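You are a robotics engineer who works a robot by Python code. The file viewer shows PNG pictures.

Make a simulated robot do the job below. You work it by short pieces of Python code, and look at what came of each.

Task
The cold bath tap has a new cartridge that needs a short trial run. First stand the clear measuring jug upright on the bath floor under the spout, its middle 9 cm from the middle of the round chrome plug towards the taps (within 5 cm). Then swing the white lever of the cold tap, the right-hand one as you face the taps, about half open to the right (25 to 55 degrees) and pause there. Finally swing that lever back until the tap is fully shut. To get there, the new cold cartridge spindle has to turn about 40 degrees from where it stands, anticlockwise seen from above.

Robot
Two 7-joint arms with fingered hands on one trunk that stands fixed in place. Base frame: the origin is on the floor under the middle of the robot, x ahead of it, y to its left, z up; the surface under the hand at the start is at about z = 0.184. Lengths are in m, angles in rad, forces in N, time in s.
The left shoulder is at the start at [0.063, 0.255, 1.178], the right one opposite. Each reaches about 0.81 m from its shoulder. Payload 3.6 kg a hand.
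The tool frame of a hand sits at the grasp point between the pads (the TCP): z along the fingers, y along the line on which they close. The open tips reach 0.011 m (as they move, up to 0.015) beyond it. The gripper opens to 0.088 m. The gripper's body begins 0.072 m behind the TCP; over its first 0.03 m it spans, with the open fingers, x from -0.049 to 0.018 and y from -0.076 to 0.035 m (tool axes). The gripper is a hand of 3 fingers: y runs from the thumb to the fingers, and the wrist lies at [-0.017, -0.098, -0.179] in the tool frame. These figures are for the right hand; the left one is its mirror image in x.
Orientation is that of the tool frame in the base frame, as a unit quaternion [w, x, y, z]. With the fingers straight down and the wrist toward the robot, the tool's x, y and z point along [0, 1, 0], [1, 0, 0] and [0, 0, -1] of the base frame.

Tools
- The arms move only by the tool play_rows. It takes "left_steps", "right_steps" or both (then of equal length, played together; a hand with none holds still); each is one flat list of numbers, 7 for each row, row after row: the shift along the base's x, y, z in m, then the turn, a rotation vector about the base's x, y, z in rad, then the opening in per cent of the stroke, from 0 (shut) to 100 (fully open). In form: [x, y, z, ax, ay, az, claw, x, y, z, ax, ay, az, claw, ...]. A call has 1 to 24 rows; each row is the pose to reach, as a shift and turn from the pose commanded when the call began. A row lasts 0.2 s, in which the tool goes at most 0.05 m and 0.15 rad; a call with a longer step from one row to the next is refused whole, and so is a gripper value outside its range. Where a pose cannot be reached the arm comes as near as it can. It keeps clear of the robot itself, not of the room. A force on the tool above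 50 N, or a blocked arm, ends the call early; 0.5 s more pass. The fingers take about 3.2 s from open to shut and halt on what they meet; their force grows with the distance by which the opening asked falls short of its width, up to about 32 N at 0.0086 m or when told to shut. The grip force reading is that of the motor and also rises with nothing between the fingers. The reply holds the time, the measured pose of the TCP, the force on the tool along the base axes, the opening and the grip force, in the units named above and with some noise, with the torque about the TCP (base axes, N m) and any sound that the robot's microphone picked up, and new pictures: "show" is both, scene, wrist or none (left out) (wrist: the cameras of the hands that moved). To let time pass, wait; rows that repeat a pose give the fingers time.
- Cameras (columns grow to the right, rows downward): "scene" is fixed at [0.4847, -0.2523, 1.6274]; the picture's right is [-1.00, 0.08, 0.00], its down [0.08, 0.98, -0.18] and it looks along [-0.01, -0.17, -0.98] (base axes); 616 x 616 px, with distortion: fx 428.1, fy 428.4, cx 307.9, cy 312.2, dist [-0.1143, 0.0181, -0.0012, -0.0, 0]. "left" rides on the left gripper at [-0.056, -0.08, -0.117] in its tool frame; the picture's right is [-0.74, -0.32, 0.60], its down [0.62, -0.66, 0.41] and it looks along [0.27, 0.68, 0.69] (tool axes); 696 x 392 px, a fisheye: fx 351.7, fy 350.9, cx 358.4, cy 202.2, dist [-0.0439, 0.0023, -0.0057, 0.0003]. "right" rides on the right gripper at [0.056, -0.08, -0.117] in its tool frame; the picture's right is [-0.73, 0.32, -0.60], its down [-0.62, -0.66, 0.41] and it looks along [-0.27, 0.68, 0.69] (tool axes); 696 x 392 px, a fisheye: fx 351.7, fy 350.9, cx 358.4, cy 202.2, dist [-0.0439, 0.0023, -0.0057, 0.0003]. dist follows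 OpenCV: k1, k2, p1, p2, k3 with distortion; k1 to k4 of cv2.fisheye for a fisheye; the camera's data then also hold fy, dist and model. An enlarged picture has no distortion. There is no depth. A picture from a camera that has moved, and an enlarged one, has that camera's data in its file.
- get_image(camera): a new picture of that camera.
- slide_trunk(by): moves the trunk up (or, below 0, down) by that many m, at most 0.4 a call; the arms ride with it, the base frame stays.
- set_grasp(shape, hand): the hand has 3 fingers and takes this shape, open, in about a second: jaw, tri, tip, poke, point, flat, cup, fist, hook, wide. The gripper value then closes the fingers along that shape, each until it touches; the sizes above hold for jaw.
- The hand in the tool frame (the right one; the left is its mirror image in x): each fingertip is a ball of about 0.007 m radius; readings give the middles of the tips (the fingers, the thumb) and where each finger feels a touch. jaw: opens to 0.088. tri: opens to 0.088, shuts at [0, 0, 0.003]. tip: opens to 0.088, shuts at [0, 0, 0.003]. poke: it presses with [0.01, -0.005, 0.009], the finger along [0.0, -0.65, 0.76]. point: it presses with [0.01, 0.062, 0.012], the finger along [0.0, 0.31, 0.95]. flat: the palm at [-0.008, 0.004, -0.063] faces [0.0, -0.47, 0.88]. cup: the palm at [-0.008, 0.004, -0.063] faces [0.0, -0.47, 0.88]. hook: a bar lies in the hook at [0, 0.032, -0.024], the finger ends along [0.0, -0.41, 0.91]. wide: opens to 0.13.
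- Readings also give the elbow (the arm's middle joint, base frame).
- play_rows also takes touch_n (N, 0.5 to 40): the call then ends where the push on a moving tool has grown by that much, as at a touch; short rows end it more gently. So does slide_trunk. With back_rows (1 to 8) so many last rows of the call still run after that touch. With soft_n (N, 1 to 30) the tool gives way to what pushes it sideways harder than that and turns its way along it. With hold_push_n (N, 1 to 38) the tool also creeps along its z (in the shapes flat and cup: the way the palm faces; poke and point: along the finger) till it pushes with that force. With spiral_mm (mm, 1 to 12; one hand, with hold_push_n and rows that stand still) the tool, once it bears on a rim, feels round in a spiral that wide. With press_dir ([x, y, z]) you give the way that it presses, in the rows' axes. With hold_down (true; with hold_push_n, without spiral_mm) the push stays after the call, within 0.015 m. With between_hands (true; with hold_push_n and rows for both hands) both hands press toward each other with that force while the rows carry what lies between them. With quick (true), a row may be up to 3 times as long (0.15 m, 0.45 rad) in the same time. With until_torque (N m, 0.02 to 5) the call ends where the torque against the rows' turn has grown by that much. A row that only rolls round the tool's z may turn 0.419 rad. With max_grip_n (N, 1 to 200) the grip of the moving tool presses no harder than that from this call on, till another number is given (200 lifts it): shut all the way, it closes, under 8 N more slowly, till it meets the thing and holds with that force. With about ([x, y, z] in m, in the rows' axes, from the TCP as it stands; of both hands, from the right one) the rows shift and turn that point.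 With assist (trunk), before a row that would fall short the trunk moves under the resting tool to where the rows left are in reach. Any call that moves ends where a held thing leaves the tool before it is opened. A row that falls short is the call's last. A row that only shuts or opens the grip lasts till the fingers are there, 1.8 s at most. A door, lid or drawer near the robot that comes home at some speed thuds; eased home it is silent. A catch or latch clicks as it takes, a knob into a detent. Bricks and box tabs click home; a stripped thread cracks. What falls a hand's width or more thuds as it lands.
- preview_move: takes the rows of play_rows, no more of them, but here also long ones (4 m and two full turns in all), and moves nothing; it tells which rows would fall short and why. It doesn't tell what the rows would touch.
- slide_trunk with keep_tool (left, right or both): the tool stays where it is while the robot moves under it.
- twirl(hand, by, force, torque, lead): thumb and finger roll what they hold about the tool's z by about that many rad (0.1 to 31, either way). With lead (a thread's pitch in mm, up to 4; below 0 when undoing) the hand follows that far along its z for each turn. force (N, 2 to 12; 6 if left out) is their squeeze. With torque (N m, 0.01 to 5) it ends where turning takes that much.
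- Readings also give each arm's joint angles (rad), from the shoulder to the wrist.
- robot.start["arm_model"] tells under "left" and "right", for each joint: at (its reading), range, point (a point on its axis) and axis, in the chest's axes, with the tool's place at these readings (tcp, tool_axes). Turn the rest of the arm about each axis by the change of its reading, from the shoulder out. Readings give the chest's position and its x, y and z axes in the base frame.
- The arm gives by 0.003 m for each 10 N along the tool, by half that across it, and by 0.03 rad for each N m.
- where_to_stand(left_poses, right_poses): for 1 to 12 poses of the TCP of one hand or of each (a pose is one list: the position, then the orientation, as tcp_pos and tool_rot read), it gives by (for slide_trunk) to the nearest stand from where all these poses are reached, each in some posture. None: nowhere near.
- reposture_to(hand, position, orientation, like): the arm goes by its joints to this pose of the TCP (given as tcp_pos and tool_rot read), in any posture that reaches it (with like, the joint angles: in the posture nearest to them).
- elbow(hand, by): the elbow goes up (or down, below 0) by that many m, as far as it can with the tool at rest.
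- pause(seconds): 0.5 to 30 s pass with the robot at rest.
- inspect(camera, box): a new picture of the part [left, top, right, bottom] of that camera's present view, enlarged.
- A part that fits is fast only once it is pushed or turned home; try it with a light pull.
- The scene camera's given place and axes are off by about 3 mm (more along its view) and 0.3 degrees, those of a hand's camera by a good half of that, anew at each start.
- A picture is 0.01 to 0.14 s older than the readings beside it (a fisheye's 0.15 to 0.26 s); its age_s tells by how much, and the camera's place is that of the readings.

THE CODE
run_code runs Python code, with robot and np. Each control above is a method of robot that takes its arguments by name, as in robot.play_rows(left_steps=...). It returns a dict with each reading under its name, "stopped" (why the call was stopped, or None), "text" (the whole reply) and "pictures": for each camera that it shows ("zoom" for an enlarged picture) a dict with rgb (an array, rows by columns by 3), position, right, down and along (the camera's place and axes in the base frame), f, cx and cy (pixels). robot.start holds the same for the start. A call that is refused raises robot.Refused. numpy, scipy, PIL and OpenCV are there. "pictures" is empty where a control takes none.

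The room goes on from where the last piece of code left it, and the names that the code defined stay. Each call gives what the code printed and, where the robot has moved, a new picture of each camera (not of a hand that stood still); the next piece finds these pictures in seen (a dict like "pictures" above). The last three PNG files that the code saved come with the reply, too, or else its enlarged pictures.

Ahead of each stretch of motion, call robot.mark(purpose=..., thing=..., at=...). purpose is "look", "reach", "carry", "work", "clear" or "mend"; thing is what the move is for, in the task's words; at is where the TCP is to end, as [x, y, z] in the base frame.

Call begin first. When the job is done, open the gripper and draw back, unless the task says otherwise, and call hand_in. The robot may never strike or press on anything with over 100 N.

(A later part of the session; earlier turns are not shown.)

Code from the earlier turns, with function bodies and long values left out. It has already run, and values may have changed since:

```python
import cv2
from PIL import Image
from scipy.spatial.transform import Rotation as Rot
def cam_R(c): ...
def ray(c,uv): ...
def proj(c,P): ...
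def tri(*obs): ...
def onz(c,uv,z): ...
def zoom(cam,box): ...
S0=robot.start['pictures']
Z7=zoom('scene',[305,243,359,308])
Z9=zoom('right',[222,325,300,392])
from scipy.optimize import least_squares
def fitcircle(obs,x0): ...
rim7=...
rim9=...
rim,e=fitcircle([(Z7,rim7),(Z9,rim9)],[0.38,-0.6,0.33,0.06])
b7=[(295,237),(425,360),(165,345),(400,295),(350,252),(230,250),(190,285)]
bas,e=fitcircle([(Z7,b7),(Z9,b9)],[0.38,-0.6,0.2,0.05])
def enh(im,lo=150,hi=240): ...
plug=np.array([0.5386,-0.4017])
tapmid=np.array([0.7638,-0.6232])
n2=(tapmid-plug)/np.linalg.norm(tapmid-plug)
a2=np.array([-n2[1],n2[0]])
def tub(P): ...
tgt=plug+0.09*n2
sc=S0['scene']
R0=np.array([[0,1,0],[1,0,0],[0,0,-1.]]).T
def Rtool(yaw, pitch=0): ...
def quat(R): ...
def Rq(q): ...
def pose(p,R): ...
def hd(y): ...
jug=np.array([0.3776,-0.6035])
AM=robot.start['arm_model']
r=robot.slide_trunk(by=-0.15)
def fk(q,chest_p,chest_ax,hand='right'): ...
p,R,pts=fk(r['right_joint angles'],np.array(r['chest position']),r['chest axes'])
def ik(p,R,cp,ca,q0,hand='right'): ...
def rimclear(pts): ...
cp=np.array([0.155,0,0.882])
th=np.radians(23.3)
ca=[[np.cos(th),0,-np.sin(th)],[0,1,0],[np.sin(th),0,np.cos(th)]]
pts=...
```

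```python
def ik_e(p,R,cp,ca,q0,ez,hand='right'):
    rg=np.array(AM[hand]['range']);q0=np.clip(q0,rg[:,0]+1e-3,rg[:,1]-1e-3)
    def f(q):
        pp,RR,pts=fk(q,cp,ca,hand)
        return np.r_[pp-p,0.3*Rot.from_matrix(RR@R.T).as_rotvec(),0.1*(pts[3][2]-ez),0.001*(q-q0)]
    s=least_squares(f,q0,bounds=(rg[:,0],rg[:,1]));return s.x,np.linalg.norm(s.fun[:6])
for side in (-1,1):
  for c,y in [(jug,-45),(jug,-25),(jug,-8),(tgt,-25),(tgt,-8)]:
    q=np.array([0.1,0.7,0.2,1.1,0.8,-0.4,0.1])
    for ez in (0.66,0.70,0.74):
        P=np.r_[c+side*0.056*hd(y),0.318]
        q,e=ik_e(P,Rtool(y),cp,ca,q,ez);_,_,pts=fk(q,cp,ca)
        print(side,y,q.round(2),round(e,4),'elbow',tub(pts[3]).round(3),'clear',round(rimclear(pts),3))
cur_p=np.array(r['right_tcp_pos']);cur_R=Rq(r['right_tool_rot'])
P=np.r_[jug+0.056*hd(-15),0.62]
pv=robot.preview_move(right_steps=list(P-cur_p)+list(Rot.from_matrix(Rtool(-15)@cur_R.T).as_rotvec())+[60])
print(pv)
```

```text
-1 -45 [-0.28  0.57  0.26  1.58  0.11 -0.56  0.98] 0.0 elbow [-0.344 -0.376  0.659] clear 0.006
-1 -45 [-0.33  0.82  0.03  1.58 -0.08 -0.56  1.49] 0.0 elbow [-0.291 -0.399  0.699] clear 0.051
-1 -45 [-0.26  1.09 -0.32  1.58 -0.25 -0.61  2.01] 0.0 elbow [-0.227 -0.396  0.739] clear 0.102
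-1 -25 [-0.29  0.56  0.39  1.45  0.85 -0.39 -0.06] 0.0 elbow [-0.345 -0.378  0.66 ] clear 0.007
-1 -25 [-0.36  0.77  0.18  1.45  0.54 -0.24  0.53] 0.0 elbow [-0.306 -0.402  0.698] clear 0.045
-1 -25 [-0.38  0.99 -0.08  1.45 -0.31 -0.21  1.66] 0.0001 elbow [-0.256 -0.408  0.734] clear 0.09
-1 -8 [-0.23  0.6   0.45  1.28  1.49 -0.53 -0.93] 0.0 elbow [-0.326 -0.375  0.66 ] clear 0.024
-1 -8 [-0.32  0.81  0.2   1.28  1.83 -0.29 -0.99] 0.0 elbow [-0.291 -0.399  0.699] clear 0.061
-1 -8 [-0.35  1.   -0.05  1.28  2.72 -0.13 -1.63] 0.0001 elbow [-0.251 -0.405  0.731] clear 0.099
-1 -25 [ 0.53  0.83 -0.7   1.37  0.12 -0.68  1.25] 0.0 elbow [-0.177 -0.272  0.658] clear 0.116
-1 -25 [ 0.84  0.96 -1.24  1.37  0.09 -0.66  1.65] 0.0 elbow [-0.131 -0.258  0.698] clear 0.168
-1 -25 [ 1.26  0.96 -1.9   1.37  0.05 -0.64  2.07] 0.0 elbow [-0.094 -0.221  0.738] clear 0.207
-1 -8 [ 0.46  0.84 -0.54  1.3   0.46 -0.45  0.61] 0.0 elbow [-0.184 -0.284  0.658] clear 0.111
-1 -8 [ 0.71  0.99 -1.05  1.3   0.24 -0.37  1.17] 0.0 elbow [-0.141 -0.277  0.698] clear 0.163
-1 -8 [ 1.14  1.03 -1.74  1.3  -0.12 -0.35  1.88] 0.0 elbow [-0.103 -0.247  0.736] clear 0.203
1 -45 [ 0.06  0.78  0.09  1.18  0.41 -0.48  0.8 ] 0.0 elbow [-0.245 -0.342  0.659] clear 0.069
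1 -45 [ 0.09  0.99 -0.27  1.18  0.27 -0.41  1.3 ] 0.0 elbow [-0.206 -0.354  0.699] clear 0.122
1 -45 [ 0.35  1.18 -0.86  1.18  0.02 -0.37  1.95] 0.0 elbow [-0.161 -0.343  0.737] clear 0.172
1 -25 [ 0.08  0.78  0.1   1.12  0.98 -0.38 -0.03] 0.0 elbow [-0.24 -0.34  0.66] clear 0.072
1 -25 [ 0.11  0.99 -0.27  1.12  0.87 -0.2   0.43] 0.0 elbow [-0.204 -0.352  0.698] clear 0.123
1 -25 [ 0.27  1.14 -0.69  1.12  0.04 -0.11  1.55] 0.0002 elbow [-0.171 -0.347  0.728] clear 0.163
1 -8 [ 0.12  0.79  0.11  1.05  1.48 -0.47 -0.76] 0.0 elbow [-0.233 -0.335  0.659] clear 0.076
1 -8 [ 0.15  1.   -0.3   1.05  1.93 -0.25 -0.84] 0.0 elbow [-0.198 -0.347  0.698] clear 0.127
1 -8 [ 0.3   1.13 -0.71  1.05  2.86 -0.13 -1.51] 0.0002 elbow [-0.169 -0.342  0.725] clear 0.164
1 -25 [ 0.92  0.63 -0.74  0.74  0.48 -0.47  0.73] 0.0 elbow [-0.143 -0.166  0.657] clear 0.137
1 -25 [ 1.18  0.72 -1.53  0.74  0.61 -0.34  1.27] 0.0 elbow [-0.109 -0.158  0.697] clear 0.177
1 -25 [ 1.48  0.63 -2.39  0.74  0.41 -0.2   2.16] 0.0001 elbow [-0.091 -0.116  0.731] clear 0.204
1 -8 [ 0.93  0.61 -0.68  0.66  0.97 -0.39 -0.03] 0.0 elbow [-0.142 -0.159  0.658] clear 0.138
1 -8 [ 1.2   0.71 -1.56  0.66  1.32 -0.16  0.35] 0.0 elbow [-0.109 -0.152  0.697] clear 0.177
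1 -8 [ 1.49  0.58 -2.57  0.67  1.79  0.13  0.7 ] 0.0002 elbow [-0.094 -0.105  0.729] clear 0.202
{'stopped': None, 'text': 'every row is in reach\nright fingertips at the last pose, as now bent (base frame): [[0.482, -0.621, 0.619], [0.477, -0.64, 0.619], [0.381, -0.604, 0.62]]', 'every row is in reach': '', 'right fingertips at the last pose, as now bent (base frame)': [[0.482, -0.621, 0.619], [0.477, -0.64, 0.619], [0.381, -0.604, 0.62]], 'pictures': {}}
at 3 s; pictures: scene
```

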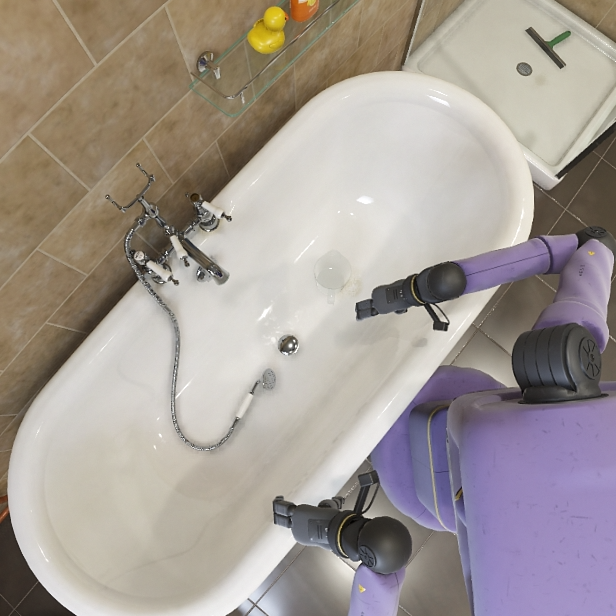

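```python
last=r
def state(r):
    return np.array(r['right_tcp_pos']),Rq(r['right_tool_rot'])
def show(r):
    keys=['t','right_tcp_pos','right_tool_rot','right_ft_force','right_moment','right_width','right_finger_force','right_fingertips','right_joint angles','right_elbow','chest position','left_tcp_pos']
    print('stopped',r['stopped']); 
    for l in r['text'].split('\n'):
        if not l.startswith('left_') or l.startswith('left_tcp'): print(' ',l)
    _,_,pts=fk(r['right_joint angles'],np.array(r['chest position']),r['chest axes'])
    print('  elbow tub',tub(pts[3]),'clear',round(rimclear(pts),3))
def ease(n):
    t=np.arange(1,n+1)/n; return 0.5*t+0.5*(3*t**2-2*t**3)
def rows_to(p1,R1,g0,g1,n=None,v=0.035,w=0.1):
    p0,Ra=state(last);d=np.array(p1)-p0;rv=Rot.from_matrix(R1@Ra.T).as_rotvec()
    if n is None: n=int(max(2,np.ceil(np.linalg.norm(d)/v),np.ceil(np.linalg.norm(rv)/w)))
    rows=[]
    for s in ease(n): rows+= list(d*s)+list(rv*s)+[g0+(g1-g0)*s]
    return [float(x) for x in rows]
def go(rows,**kw):
    global last
    last=robot.play_rows(right_steps=rows,**kw);show(last);return last
YG=-40
pg=np.r_[jug+0.056*hd(YG),0.316]
robot.mark(purpose='reach',thing='clear measuring jug',at=[float(x) for x in pg])
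go(rows_to(np.r_[pg[:2],0.61],Rtool(YG),100,55))
last=robot.slide_trunk(by=-0.15);show(last)
```

```text
stopped None
  t: 5.7
  left_tcp_pos: [0.5028, -0.0547, 0.8666]
  right_tcp_pos: [0.4183, -0.6379, 0.6109]
  right_tool_rot: [0.002, 0.906, 0.424, -0.001]
  right_ft_force: [0.2, -0.2, -0.6]
  right_moment: [0.0, 0.02, -0.04]
  right_width: 0.0481
  right_finger_force: 0.0
  right_shape: jaw
  right_fingertips: [[0.0105, 0.031, 0.0025], [-0.0094, 0.0308, 0.0034], [0.0, -0.0316, 0.0029]]
  right_joint angles: [-0.141, 0.787, 0.461, 1.616, 0.559, -0.953, 0.51]
  right_elbow: [0.0572, -0.4836, 0.8203]
  right joints allow a turn about the tool's z of: [2.618, -1.92]
  trunk travel left (down, up): [-0.172, 0.586]
  chest position: [0.1028, -0.0014, 1.0304]
  chest axes: [[0.9659, 0.0004, -0.2588], [0.0, 1.0, 0.0016], [0.2588, -0.0015, 0.9659]]
  elbow tub [-0.2822 -0.3936  0.8219] clear 0.219
stopped None
  t: 8.1
  left_tcp_pos: [0.5011, -0.055, 0.7176]
  right_tcp_pos: [0.4175, -0.6395, 0.4618]
  right_tool_rot: [0.004, 0.906, 0.423, -0.002]
  right_ft_force: [0.3, 0.5, -0.1]
  right_moment: [0.02, 0.0, 0.03]
  right_width: 0.0481
  right_finger_force: 0.1
  right_shape: jaw
  right_fingertips: [[0.0105, 0.031, 0.0025], [-0.0094, 0.0308, 0.0034], [0.0, -0.0316, 0.0029]]
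  right_joint angles: [-0.171, 0.665, 0.677, 1.766, 0.614, -0.934, 0.405]
  right_elbow: [0.069, -0.4599, 0.6679]
  trunk travel left (down, up): [-0.022, 0.736]
  chest position: [0.1748, -0.0023, 0.8789]
  chest axes: [[0.8938, 0.0007, -0.4484], [0.0, 1.0, 0.0015], [0.4484, -0.0014, 0.8938]]
  elbow tub [-0.2916 -0.3715  0.6694] clear 0.068
at 8 s; pictures: scene, right, left
```

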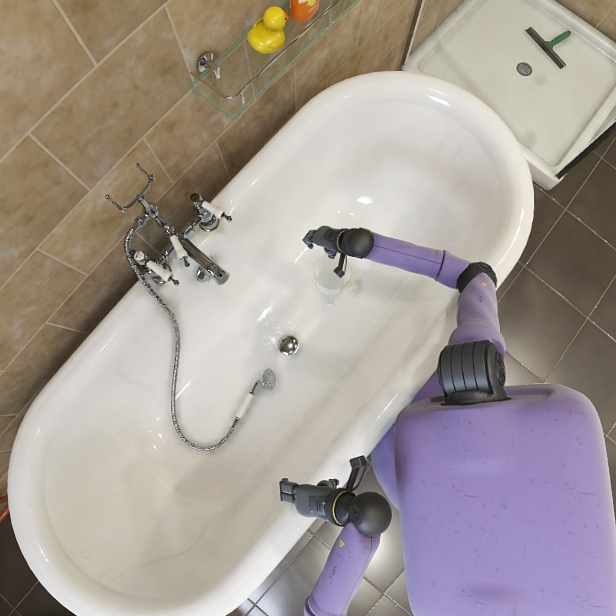

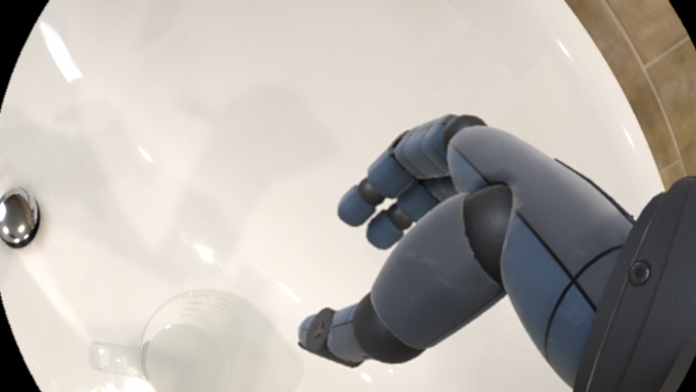

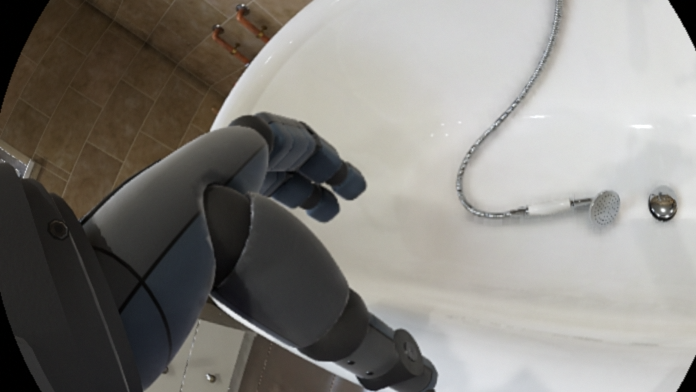

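```python
Z10=zoom('right',[130,270,320,392])
def overlay(c,curves,name,lo=None,hi=None,scale=1):
    im=c['rgb'].copy()
    if lo is not None: im=enh(im,lo,hi)
    im=cv2.resize(np.ascontiguousarray(im),None,fx=scale,fy=scale)
    for P in curves:
        for u,v in proj(c,P):
            if abs(u)<5000 and abs(v)<5000: cv2.circle(im,(int(round(u*scale)),int(round(v*scale))),2,(255,0,0),-1)
    Image.fromarray(im).save(name)
def circ(c,z,rad,n=48):
    t=np.linspace(0,2*np.pi,n,endpoint=False);return np.c_[c[0]+rad*np.cos(t),c[1]+rad*np.sin(t),np.full(n,z)]
overlay(Z10,[circ(rim[:2],rim[2],rim[3]),circ(bas[:2],bas[2],bas[3])],'a.png',170,240)
cp=np.array(last['chest position']);ca=last['chest axes']
q=np.array(last['right_joint angles'])
for ez in (0.668,0.72,0.75):
    q1,e=ik_e(np.r_[pg[:2],0.462],Rtool(YG),cp,ca,q,ez);print(q1.round(2))
    for z in np.linspace(0.46,0.316,5):
        q1,e=ik(np.r_[pg[:2],z],Rtool(YG),cp,ca,q1);_,_,pts=fk(q1,cp,ca);print('  ',q1.round(2),tub(pts[3]),round(rimclear(pts),3))
```

```text
[-0.15  0.67  0.66  1.74  0.62 -0.94  0.4 ]
   [-0.15  0.67  0.66  1.74  0.62 -0.93  0.4 ] [-0.2868 -0.3684  0.6674] 0.066
   [-0.1   0.64  0.59  1.64  0.58 -0.84  0.38] [-0.2867 -0.3572  0.6555] 0.053
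   [-0.04  0.62  0.52  1.52  0.56 -0.75  0.35] [-0.2843 -0.3445  0.6441] 0.041
   [ 0.03  0.6   0.46  1.39  0.55 -0.65  0.31] [-0.279  -0.3302  0.6336] 0.032
   [ 0.1   0.58  0.4   1.23  0.56 -0.55  0.25] [-0.2698 -0.3143  0.6245] 0.027
[-0.33  0.86  0.58  1.74  0.64 -0.79  0.66]
   [-0.33  0.86  0.58  1.74  0.63 -0.79  0.66] [-0.2636 -0.3989  0.7188] 0.118
   [-0.24  0.83  0.47  1.64  0.59 -0.72  0.65] [-0.2624 -0.3873  0.7013] 0.101
   [-0.15  0.79  0.38  1.52  0.55 -0.64  0.62] [-0.2605 -0.3732  0.6833] 0.084
   [-0.06  0.76  0.29  1.39  0.53 -0.56  0.59] [-0.2569 -0.3566  0.6661] 0.069
   [ 0.05  0.73  0.21  1.23  0.53 -0.46  0.54] [-0.2502 -0.3373  0.6504] 0.059
[-0.44  0.96  0.55  1.74  0.63 -0.71  0.82]
   [-0.44  0.96  0.55  1.74  0.62 -0.71  0.82] [-0.247  -0.4084  0.7485] 0.149
   [-0.32  0.93  0.41  1.64  0.57 -0.65  0.82] [-0.2455 -0.3972  0.7276] 0.129
   [-0.2   0.89  0.3   1.52  0.52 -0.58  0.79] [-0.2446 -0.383   0.7054] 0.109
   [-0.09  0.84  0.2   1.39  0.49 -0.51  0.75] [-0.2427 -0.3659  0.6838] 0.09
   [ 0.03  0.8   0.11  1.23  0.48 -0.42  0.7 ] [-0.2381 -0.3456  0.6642] 0.077
at 8 s; pictures: a.png
```

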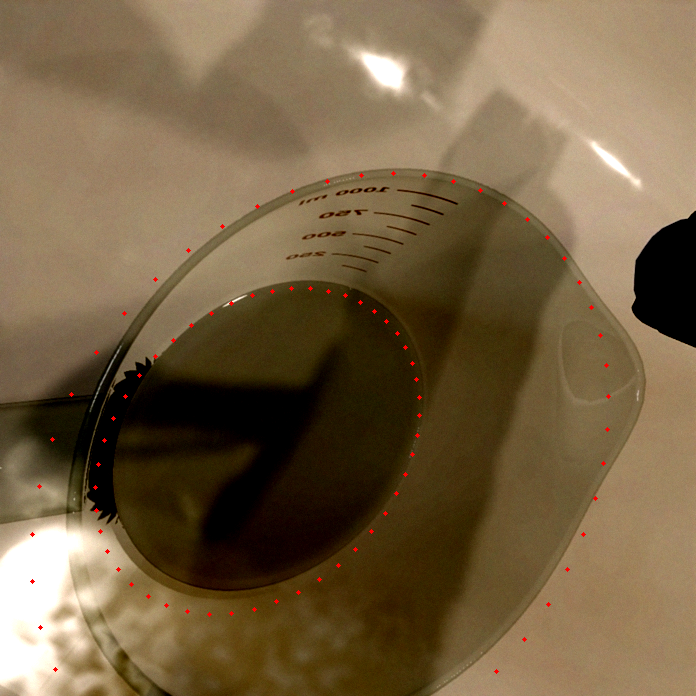

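```python
rim10=[(74,520),(82,440),(108,370),(150,305),(205,247),(270,203),(335,180),(400,172),(460,180),(510,202),(548,236),(560,565),(520,620),(470,665),(430,688),(80,585),(105,645),(150,688)]
print(fitcircle([(Z7,rim7),(Z9,rim9),(Z10,rim10)],rim))
print(fitcircle([(Z7,rim7),(Z10,rim10)],rim))
print(fitcircle([(Z9,rim9),(Z10,rim10)],rim))
for z in (0.325,0.33,0.335):
    for c,pts in [(Z7,rim7),(Z9,rim9),(Z10,rim10)]:
        s=least_squares(lambda x:[np.linalg.norm(onz(c,uv,z)[:2]-x[:2])-x[2] for uv in pts],[0.38,-0.6,0.06]);print(z,s.x,np.abs(s.fun).max())
b10=[(425,400),(412,335),(370,293),(310,280),(235,298),(165,350),(113,465),(130,540),(175,580),(230,591),(300,572),(370,520),(410,460)]
print(fitcircle([(Z7,b7),(Z10,b10)],bas))
print(tri((Z7,(322,61)),(Z10,(643,392))))
```

```text
(array([ 0.3788, -0.6067,  0.3291,  0.0586]), np.float64(0.0034004592195125763))
(array([ 0.3782, -0.608 ,  0.3272,  0.0587]), np.float64(0.0031226275950739027))
(array([ 0.3807, -0.6086,  0.3232,  0.0595]), np.float64(0.0025247638023088714))
0.325 [ 0.3761 -0.6081  0.0591] 0.0008355637643784747
0.325 [ 0.3813 -0.6064  0.0593] 0.000785395848354152
0.325 [ 0.38   -0.6091  0.0589] 0.0010918480605320996
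0.33 [ 0.3765 -0.6068  0.0589] 0.0008323559791099666
0.33 [ 0.3801 -0.6043  0.0588] 0.0007790785020937371
0.33 [ 0.3802 -0.6078  0.0578] 0.0010702101647697207
0.335 [ 0.377  -0.6054  0.0587] 0.0008291484043815786
0.335 [ 0.3789 -0.6023  0.0583] 0.0007727643446748256
0.335 [ 0.3805 -0.6065  0.0566] 0.0010485722691609203
(array([ 0.38  , -0.6069,  0.2122,  0.0449]), np.float64(0.004994310153418398))
(array([ 0.3668, -0.6795,  0.3234]), [7.195217262589399e-05, 7.19521726258288e-05])
at 8 s; pictures: none, as the robot has not moved
```

```python
jug=np.array([0.3795,-0.608])
pg=np.r_[jug+0.0565*hd(YG),0.308]
robot.mark(purpose='reach',thing='clear measuring jug',at=[float(x) for x in pg])
last=robot.elbow(hand='right',by=0.11);show(last)
go(rows_to(np.r_[pg[:2],0.355],Rtool(YG),55,45,v=0.03))
```

```text
stopped None
  t: 9.5
  left_tcp_pos: [0.5026, -0.054, 0.7157]
  right_tcp_pos: [0.4175, -0.6395, 0.4611]
  right_tool_rot: [0.004, 0.906, 0.423, -0.002]
  right_ft_force: [0.0, -0.1, 0.0]
  right_moment: [0.0, 0.0, 0.0]
  right_width: 0.0481
  right_finger_force: 0.1
  right_shape: jaw
  right_fingertips: [[0.0105, 0.031, 0.0025], [-0.0094, 0.0308, 0.0034], [0.0, -0.0316, 0.0029]]
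  right_joint angles: [-0.576, 1.051, 0.559, 1.761, 0.572, -0.642, 0.993]
  right_elbow: [0.0767, -0.5319, 0.7797]
  trunk travel left (down, up): [-0.022, 0.736]
  chest position: [0.1747, -0.0012, 0.879]
  chest axes: [[0.8943, 0.0008, -0.4474], [0.0, 1.0, 0.0017], [0.4474, -0.0015, 0.8943]]
  elbow tub [-0.2343 -0.4141  0.7784] clear 0.175
stopped None
  t: 10.7
  left_tcp_pos: [0.5025, -0.0539, 0.7159]
  right_tcp_pos: [0.4232, -0.6434, 0.3533]
  right_tool_rot: [-0.001, 0.906, 0.424, -0.001]
  right_ft_force: [0.1, -0.3, -0.5]
  right_moment: [-0.04, 0.01, 0.01]
  right_width: 0.039
  right_finger_force: 0.1
  right_shape: jaw
  right_fingertips: [[0.01, 0.0275, 0.0034], [-0.0098, 0.0273, 0.0028], [0.0, -0.0276, 0.0027]]
  right_joint angles: [-0.122, 0.988, 0.065, 1.388, 0.442, -0.445, 1.002]
  right_elbow: [0.1189, -0.5168, 0.7132]
  right joints allow a turn about the tool's z of: [2.443, -0.349]
  trunk travel left (down, up): [-0.022, 0.736]
  chest position: [0.1761, -0.0018, 0.8786]
  chest axes: [[0.8936, 0.0007, -0.4489], [0.0, 1.0, 0.0016], [0.4489, -0.0015, 0.8936]]
  elbow tub [-0.2166 -0.3736  0.7134] clear 0.127
at 11 s; pictures: scene, right
```

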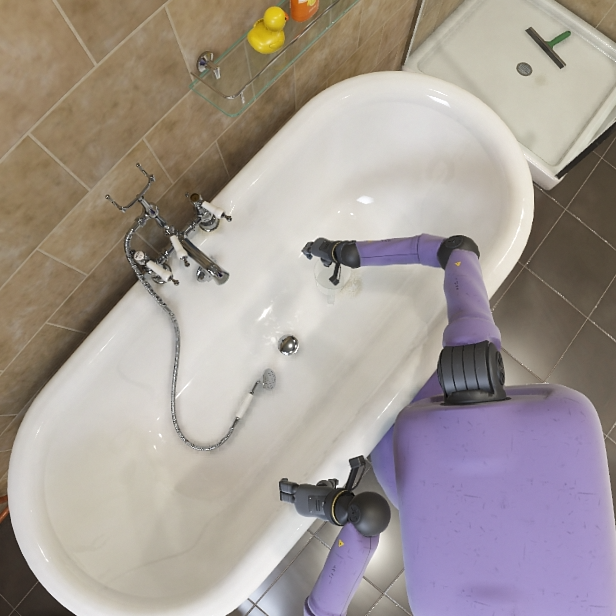

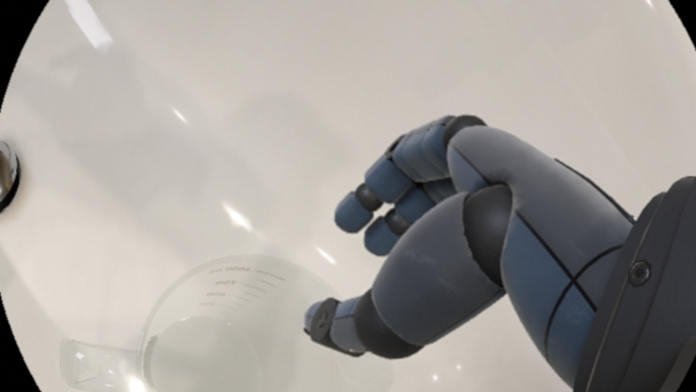

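```python
overlay(seen['right'],[circ(jug,0.326,0.059)],'a.png',150,240,2)
go(rows_to(pg,Rtool(YG),45,35,n=3))
go([0,0,0,0,0,0,0]*2,max_grip_n=25)
```

```text
stopped None
  t: 11.9
  left_tcp_pos: [0.5025, -0.054, 0.7159]
  right_tcp_pos: [0.4231, -0.6432, 0.3074]
  right_tool_rot: [-0.001, 0.907, 0.421, 0.0]
  right_ft_force: [0.4, -0.5, 0.0]
  right_moment: [-0.02, 0.0, 0.02]
  right_width: 0.0318
  right_finger_force: 0.1
  right_shape: jaw
  right_fingertips: [[0.0101, 0.0222, 0.0036], [-0.0099, 0.0214, 0.0039], [0.0012, -0.0231, 0.0018]]
  right_joint angles: [0.052, 0.901, -0.061, 1.19, 0.424, -0.358, 0.932]
  right_elbow: [0.1376, -0.501, 0.6829]
  right joints allow a turn about the tool's z of: [2.094, -0.175]
  trunk travel left (down, up): [-0.022, 0.736]
  chest position: [0.1762, -0.0017, 0.8786]
  chest axes: [[0.8936, 0.0007, -0.4489], [0.0, 1.0, 0.0016], [0.4489, -0.0014, 0.8936]]
  elbow tub [-0.2161 -0.3477  0.6808] clear 0.103
stopped None
  t: 15.0
  left_tcp_pos: [0.5026, -0.054, 0.7157]
  right_tcp_pos: [0.4253, -0.6451, 0.3087]
  right_tool_rot: [-0.001, 0.907, 0.421, 0.0]
  right_ft_force: [-0.2, 1.0, 0.5]
  right_mean force: [0.15, -0.04, 0.11]
  right_moment: [-0.02, -0.02, -0.01]
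  right_width: 0.0001
  right_finger_force: 25.3
  right_shape: jaw
  right_fingertips: [[0.0107, 0.0062, 0.0027], [-0.01, 0.0055, 0.0035], [0.0009, -0.0057, 0.0016]]
  right_touch: [[0.0077, 0.0007, 0.003], [-0.0093, 0.0013, 0.0029], [0.0004, -0.001, 0.0017]]
  right_joint angles: [0.054, 0.902, -0.063, 1.189, 0.424, -0.358, 0.932]
  right_elbow: [0.1376, -0.501, 0.6829]
  right joints allow a turn about the tool's z of: [2.094, -0.175]
  trunk travel left (down, up): [-0.022, 0.736]
  chest position: [0.1763, -0.0018, 0.8786]
  chest axes: [[0.8935, 0.0008, -0.4491], [0.0, 1.0, 0.0017], [0.4491, -0.0015, 0.8935]]
  elbow tub [-0.2156 -0.3475  0.6808] clear 0.103
at 15 s; pictures: scene, right, a.png
```

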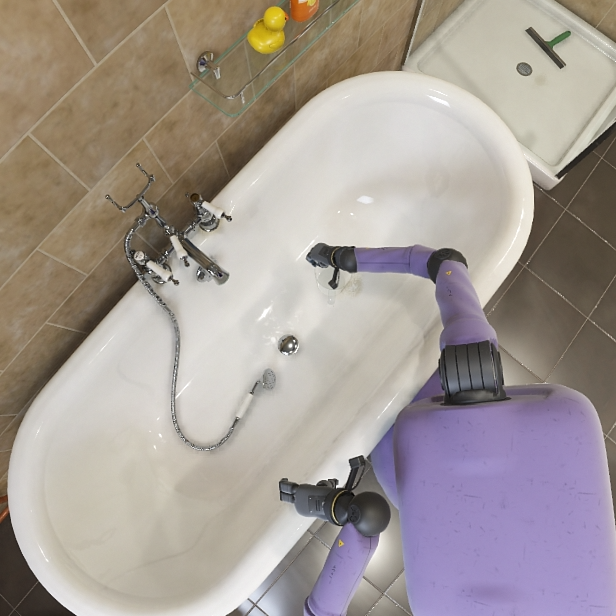

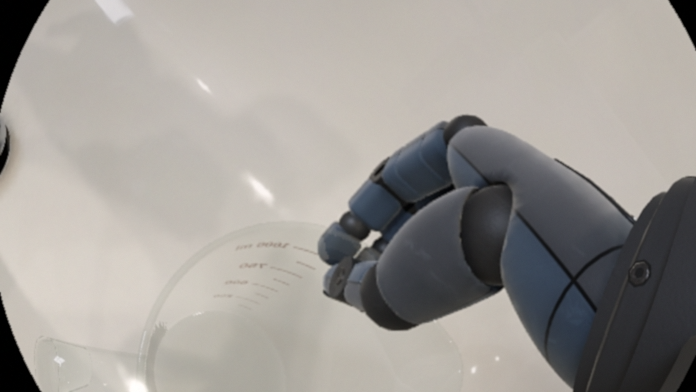

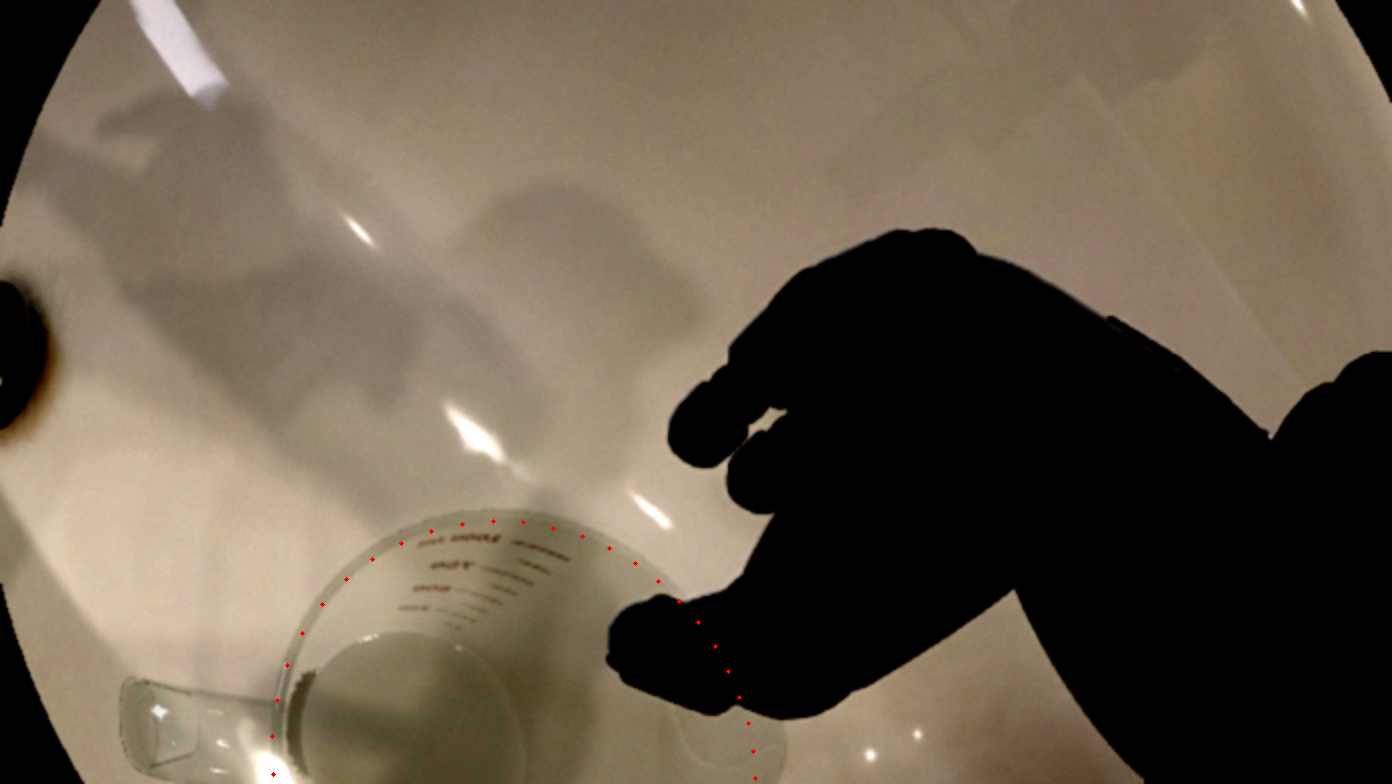

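```python
G0=seen['right']
p_gr,R_gr=state(last)
YP=-35
tgt=plug+0.095*n2
pp=np.r_[tgt+0.0565*hd(YP),p_gr[2]]
print(pp)
print(robot.preview_move(right_steps=list(pp-p_gr)+list(Rot.from_matrix(Rtool(YP)@R_gr.T).as_rotvec())+[0])['text'])
robot.mark(purpose='carry',thing='clear measuring jug',at=[float(x) for x in pp])
d=(pp-p_gr);d/=np.linalg.norm(d)
rows=[]
for h,s in [(0.008,0),(0.025,0.002),(0.04,0.008),(0.05,0.02)]:
    rows+=[float(d[0]*s),float(d[1]*s),h,0,0,0,0]
go(rows)
```

```text
[ 0.6526 -0.5007  0.3087]
every row is in reach
right fingertips at the last pose, as now bent (base frame): [[0.662, -0.496, 0.307], [0.65, -0.512, 0.307], [0.646, -0.497, 0.308]]
stopped None
  t: 16.2
  left_tcp_pos: [0.5027, -0.054, 0.7157]
  right_tcp_pos: [0.439, -0.6332, 0.3594]
  right_tool_rot: [0.0, 0.907, 0.421, -0.001]
  right_ft_force: [0.4, 0.3, -2.7]
  right_moment: [-0.06, -0.09, 0.01]
  right_width: 0.0001
  right_finger_force: 25.1
  right_shape: jaw
  right_fingertips: [[0.0096, 0.0048, 0.0022], [-0.0103, 0.0056, 0.0027], [-0.0004, -0.0068, 0.0016]]
  right_touch: [[0.0084, 0.0006, 0.0032], [-0.0098, 0.001, 0.0044], [0.0003, -0.0016, 0.0008]]
  right_joint angles: [-0.082, 0.974, 0.07, 1.424, 0.426, -0.515, 1.002]
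  right_elbow: [0.1238, -0.516, 0.708]
  right joints allow a turn about the tool's z of: [2.443, -0.349]
  trunk travel left (down, up): [-0.022, 0.736]
  chest position: [0.1763, -0.0018, 0.8786]
  chest axes: [[0.8935, 0.0008, -0.4491], [0.0, 1.0, 0.0017], [0.4491, -0.0016, 0.8935]]
  elbow tub [-0.2149 -0.3687  0.7077] clear 0.125
at 16 s; pictures: scene, right
```

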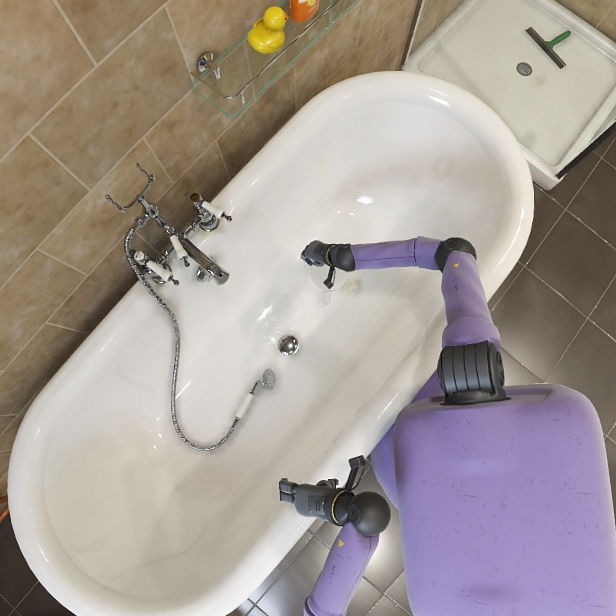

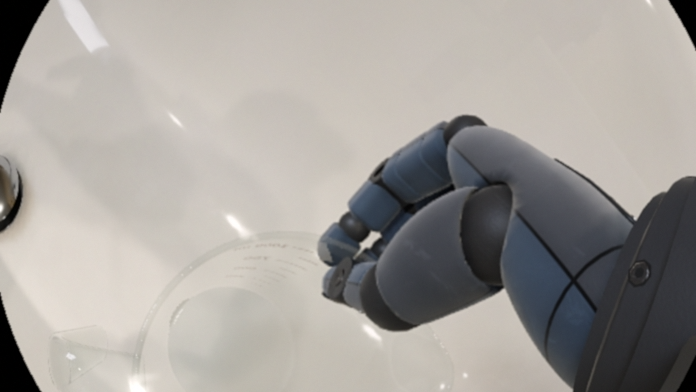

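```python
G1=robot.get_image(camera='right')['pictures']['right']
a=cv2.resize(enh(G0['rgb'][200:,:480],150,220),None,fx=2.5,fy=2.5,interpolation=cv2.INTER_CUBIC)
b=cv2.resize(enh(G1['rgb'][200:,:480],150,220),None,fx=2.5,fy=2.5,interpolation=cv2.INTER_CUBIC)
Image.fromarray(np.vstack([a,b])).save('a.png')
Z11=zoom('scene',[290,235,360,305])
Image.fromarray(enh(Z11['rgb'],150,240)).save('b.png')
Z12=zoom('right',[120,215,340,392])
Image.fromarray(enh(Z12['rgb'],150,220)).save('c.png')
```

```text
at 16 s; pictures: a.png, b.png, c.png
```

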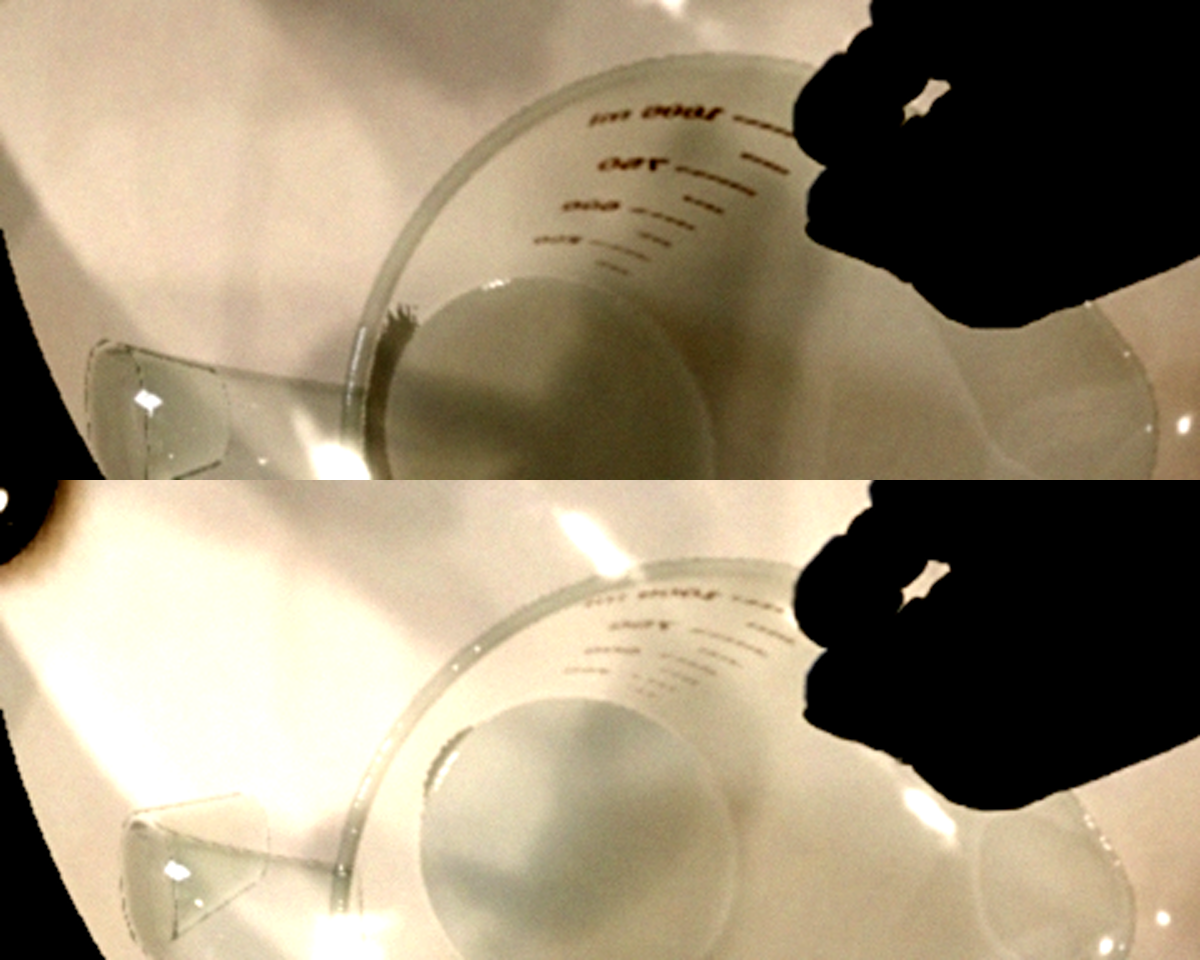

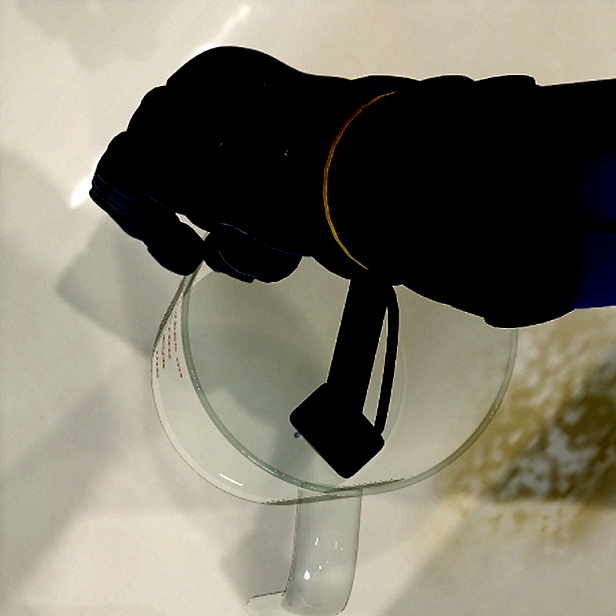

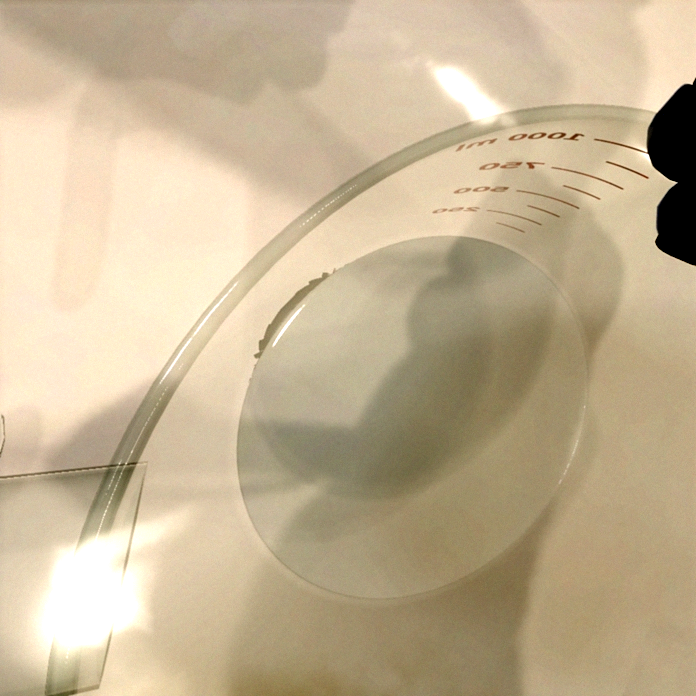

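```python
def fitjug(rimobs,baseobs,x0,rr=0.0595,rb=0.049,H=0.138):
    def f(x):
        c=x[:3];ax=np.array([x[3],x[4],1.]);ax/=np.linalg.norm(ax);out=[]
        for obs,cc,rad in ((rimobs,c,rr),(baseobs,c-H*ax,rb)):
            for cam,pts,w in obs:
                for uv in pts:
                    o,d=ray(cam,uv);P=o+d*((cc-o)@ax)/(d@ax);out.append(w*(np.linalg.norm(P-cc)-rad))
        return out
    s=least_squares(f,x0);ax=np.array([s.x[3],s.x[4],1.]);ax/=np.linalg.norm(ax)
    print('rim c',s.x[:3],'axis',ax,'tilt',np.degrees(np.arccos(ax[2])).round(1),'base',s.x[:3]-0.141*ax,'res',np.abs(s.fun).max())
    return s.x[:3],ax
cv=lambda L:[((u+.5)/2.5-.5,(v+.5)/2.5-.5+200) for u,v in L]
g0b=cv([(387,420),(400,355),(440,305),(495,283),(550,277),(610,290),(670,335),(705,395),(715,450)])
g0r=cv([(343,430),(355,335),(400,235),(470,155),(560,90),(650,58),(730,52),(800,62)])
r12=[(640,108),(580,103),(520,108),(450,127),(380,162),(310,210),(245,267),(185,337),(140,410),(105,480)]
b12=[(237,450),(250,385),(285,320),(340,270),(400,243),(450,236),(510,248),(560,290),(585,360),(582,430),(555,500),(500,560),(440,592),(380,599),(320,585),(265,540)]
r11=[(185,290),(183,340),(200,405),(245,460),(300,489),(350,494),(420,480),(480,435),(510,380),(517,335)]
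for rb in (0.048,0.049):
    fitjug([(Z10,rim10,1)],[(Z10,b10,1)],[0.38,-0.608,0.326,0,0],rb=rb,rr=0.0585)
    fitjug([(G0,g0r,1)],[(G0,g0b,1)],[0.38,-0.608,0.326,0,0],rb=rb)
    fitjug([(Z12,r12,1)],[(Z12,b12,1)],[0.39,-0.6,0.37,0,0],rb=rb)
    jc,jax=fitjug([(Z12,r12,1),(Z11,r11,0.3)],[(Z12,b12,1)],[0.39,-0.6,0.37,0,0],rb=rb)
p,R=state(last);print(R.T@jax,R.T@(jc-p))
```

```text
rim c [ 0.38   -0.6086  0.3259] axis [-0.004   0.0202  0.9998] tilt 1.2 base [ 0.3806 -0.6115  0.1849] res 0.001222499698626242
rim c [ 0.3812 -0.6087  0.3248] axis [-0.0012  0.0218  0.9998] tilt 1.3 base [ 0.3814 -0.6118  0.1838] res 0.0009047501859682505
rim c [ 0.3948 -0.5975  0.3642] axis [-0.1331  0.1441  0.9806] tilt 11.3 base [ 0.4135 -0.6179  0.2259] res 0.0009264386838387442
rim c [ 0.3934 -0.5964  0.3657] axis [-0.143   0.148   0.9786] tilt 11.9 base [ 0.4135 -0.6173  0.2277] res 0.0015503281657573975
rim c [ 0.38   -0.6089  0.3244] axis [-0.0044  0.0201  0.9998] tilt 1.2 base [ 0.3807 -0.6117  0.1834] res 0.0017472435695055147
rim c [ 0.3827 -0.6096  0.3218] axis [0.0136 0.0207 0.9997] tilt 1.4 base [ 0.3808 -0.6125  0.1808] res 0.000979532422953476
rim c [ 0.3965 -0.5987  0.3593] axis [-0.1208  0.147   0.9817] tilt 11.0 base [ 0.4136 -0.6194  0.2209] res 0.0009907808896988252
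rim c [ 0.3947 -0.5973  0.3614] axis [-0.1338  0.1512  0.9794] tilt 11.6 base [ 0.4136 -0.6186  0.2234] res 0.0020285820628430664
[ 0.0273 -0.2006 -0.9793] [-0.0012 -0.057  -0.002 ]
at 16 s; pictures: none, as the robot has not moved
```

```python
p,R=state(last)
ax_t=R.T@np.array([-0.135,0.14,0.981]);ax_t/=np.linalg.norm(ax_t);base_t=R.T@(np.array([0.413,-0.617,0.2255])-p)
Rp=Rtool(YP,-11.5);print(Rp@ax_t,Rp@base_t)
pp=np.r_[tgt,0.184]-Rp@base_t;print(pp)
rows=rows_to(pp+[0,0,0.032],Rp,0,0,v=0.025)
pv=robot.preview_move(right_steps=rows+[float(x) for x in list(pp-p-[0,0,0.005])+rows[-4:]]);print(pv['text'])
if 'every row is in reach' in pv['text']:
    robot.mark(purpose='carry',thing='clear measuring jug',at=[float(x) for x in pp])
    go(rows)
    Z13=zoom('right',[120,215,340,392])
    Image.fromarray(enh(Z13['rgb'],150,230)).save('c.png')
    Z14=zoom('scene',[225,275,315,365])
    Image.fromarray(enh(Z14['rgb'],150,240)).save('b.png')
```

```text
[0.0145 0.0118 0.9998] [-0.0485  0.0289 -0.1252]
[ 0.6548 -0.4972  0.3092]
every row is in reach
right fingertips at the last pose, as now bent (base frame): [[0.666, -0.492, 0.301], [0.654, -0.509, 0.301], [0.65, -0.494, 0.304]]
stopped None
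  t: 18.9
  left_tcp_pos: [0.5026, -0.054, 0.7157]
  right_tcp_pos: [0.6565, -0.4986, 0.3428]
  right_tool_rot: [-0.089, 0.881, 0.462, -0.045]
  right_ft_force: [0.2, -0.8, -0.8]
  right_moment: [-0.05, -0.11, -0.03]
  right_width: 0.0001
  right_finger_force: 24.8
  right_shape: jaw
  right_fingertips: [[0.0096, 0.0048, 0.0022], [-0.0103, 0.0056, 0.0027], [-0.0004, -0.0068, 0.0016]]
  right_touch: [[0.0076, 0.0007, 0.0041], [-0.0089, 0.0008, 0.0042], [0.0, -0.0018, 0.0011]]
  right_joint angles: [0.923, 0.613, -0.4, 0.885, 0.485, -0.874, 0.613]
  right_elbow: [0.3311, -0.4251, 0.6481]
  right joints allow a turn about the tool's z of: [0.873, -0.524]
  trunk travel left (down, up): [-0.022, 0.736]
  chest position: [0.1762, -0.001, 0.8781]
  chest axes: [[0.8931, 0.0006, -0.4498], [0.0001, 1.0, 0.0014], [0.4498, -0.0013, 0.8931]]
  elbow tub [-0.1317 -0.1607  0.6481] clear 0.14
at 19 s; pictures: scene, right, c.png, b.png
```

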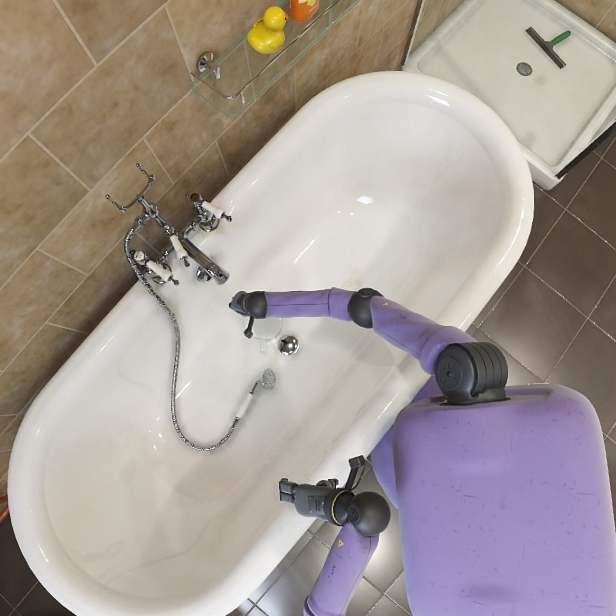

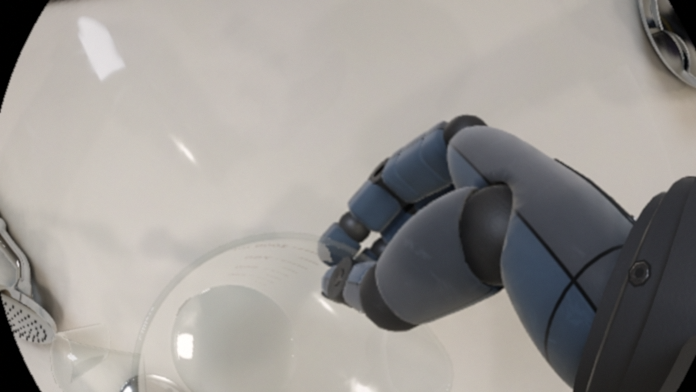

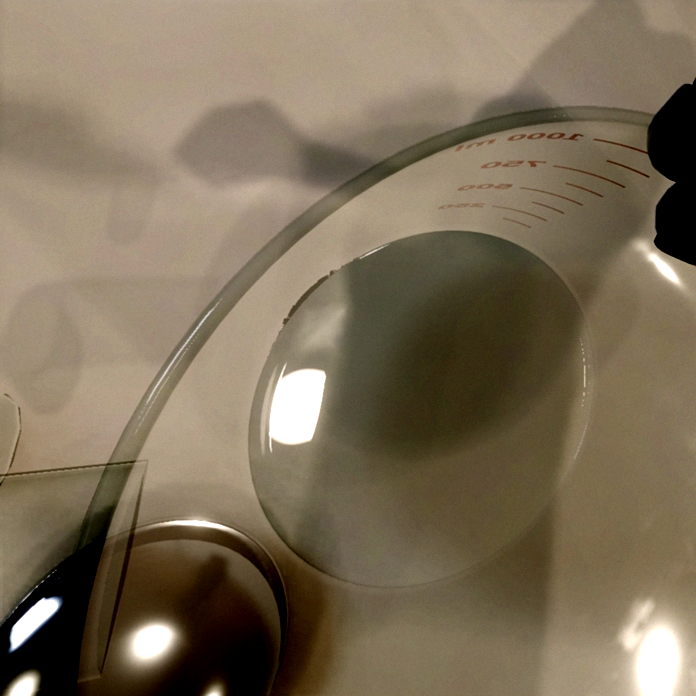

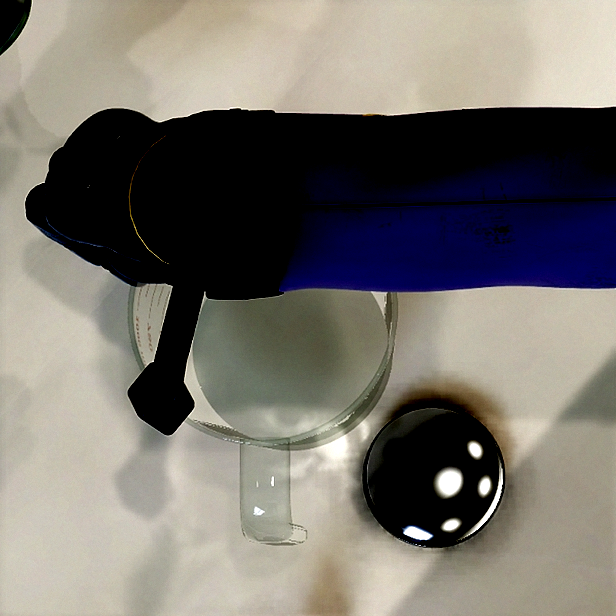

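```python
r13=[(640,111),(580,106),(520,111),(450,130),(380,163),(310,208),(245,268),(185,338),(140,408),(105,478)]
b13=[(248,440),(258,380),(290,318),(345,264),(400,239),(455,230),(515,241),(565,283),(591,350),(590,420),(560,495),(505,552),(440,582),(385,587),(325,573),(272,528)]
jc,jax=fitjug([(Z13,r13,1)],[(Z13,b13,1)],[0.6,-0.47,0.36,0,0],rb=0.048)
print(tub(jc),tub(jc-0.141*jax))
print(onz(Z14,(435,477),0.2),onz(Z14,(435,477),0.19))
```

```text
rim c [ 0.6092 -0.4664  0.3562] axis [-0.0049  0.0325  0.9995] tilt 1.9 base [ 0.6099 -0.471   0.2152] res 0.0008983658622865875
[0.0957 0.0034 0.3562] [0.0994 0.0006 0.2152]
[ 0.5376 -0.4004  0.2   ] [ 0.538  -0.4015  0.19  ]
at 19 s; pictures: none, as the robot has not moved
```

```python
p,R=state(last)
dxy=-0.004*n2
rv=Rot.from_matrix(Rtool(YP,-12.2)@Rtool(YP,-11.5).T).as_rotvec()
rows=[]
for h,s in [(0.01,0.4),(0.02,0.8),(0.026,1),(0.029,1),(0.031,1),(0.033,1),(0.035,1),(0.037,1),(0.039,1)]:
    rows+=[float(x) for x in [dxy[0]*s,dxy[1]*s,-h,*(rv*s),0]]
go(rows,touch_n=3)
Z13=zoom('right',[120,215,340,392])
Image.fromarray(enh(Z13['rgb'],140,220)).save('c.png')
```

```text
stopped stopped in row 6 (right hand): the force on the tool changed by as much as was asked; the commanded pose now lies on the row's line, as far along as the tool got
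  t: 21.1
  left_tcp_pos: [0.5027, -0.0539, 0.7156]
  right_tcp_pos: [0.6555, -0.496, 0.3136]
  right_tool_rot: [-0.095, 0.881, 0.461, -0.044]
  right_ft_force: [0.1, -0.6, 1.0]
  right_moment: [-0.07, -0.1, -0.02]
  right_width: 0.0001
  right_finger_force: 25.5
  right_shape: jaw
  right_fingertips: [[0.0096, 0.0048, 0.0022], [-0.0103, 0.0056, 0.0027], [-0.0004, -0.0068, 0.0016]]
  right_touch: [[0.0082, 0.001, 0.0031], [-0.0088, -0.0002, 0.0036], [0.0005, -0.0022, 0.0011]]
  right_joint angles: [0.972, 0.55, -0.408, 0.703, 0.494, -0.77, 0.55]
  right_elbow: [0.3447, -0.409, 0.6494]
  right joints allow a turn about the tool's z of: [0.524, -0.349]
  trunk travel left (down, up): [-0.022, 0.736]
  chest position: [0.1761, -0.0009, 0.8781]
  chest axes: [[0.8932, 0.0006, -0.4497], [0.0, 1.0, 0.0012], [0.4497, -0.0011, 0.8932]]
  stopped in row 6 (right hand): the force on the tool changed by as much as was asked; the commanded pose now lies on the row's line, as far along as the tool got
  elbow tub [-0.1325 -0.1376  0.6463] clear 0.138
at 21 s; pictures: scene, right, c.png
```

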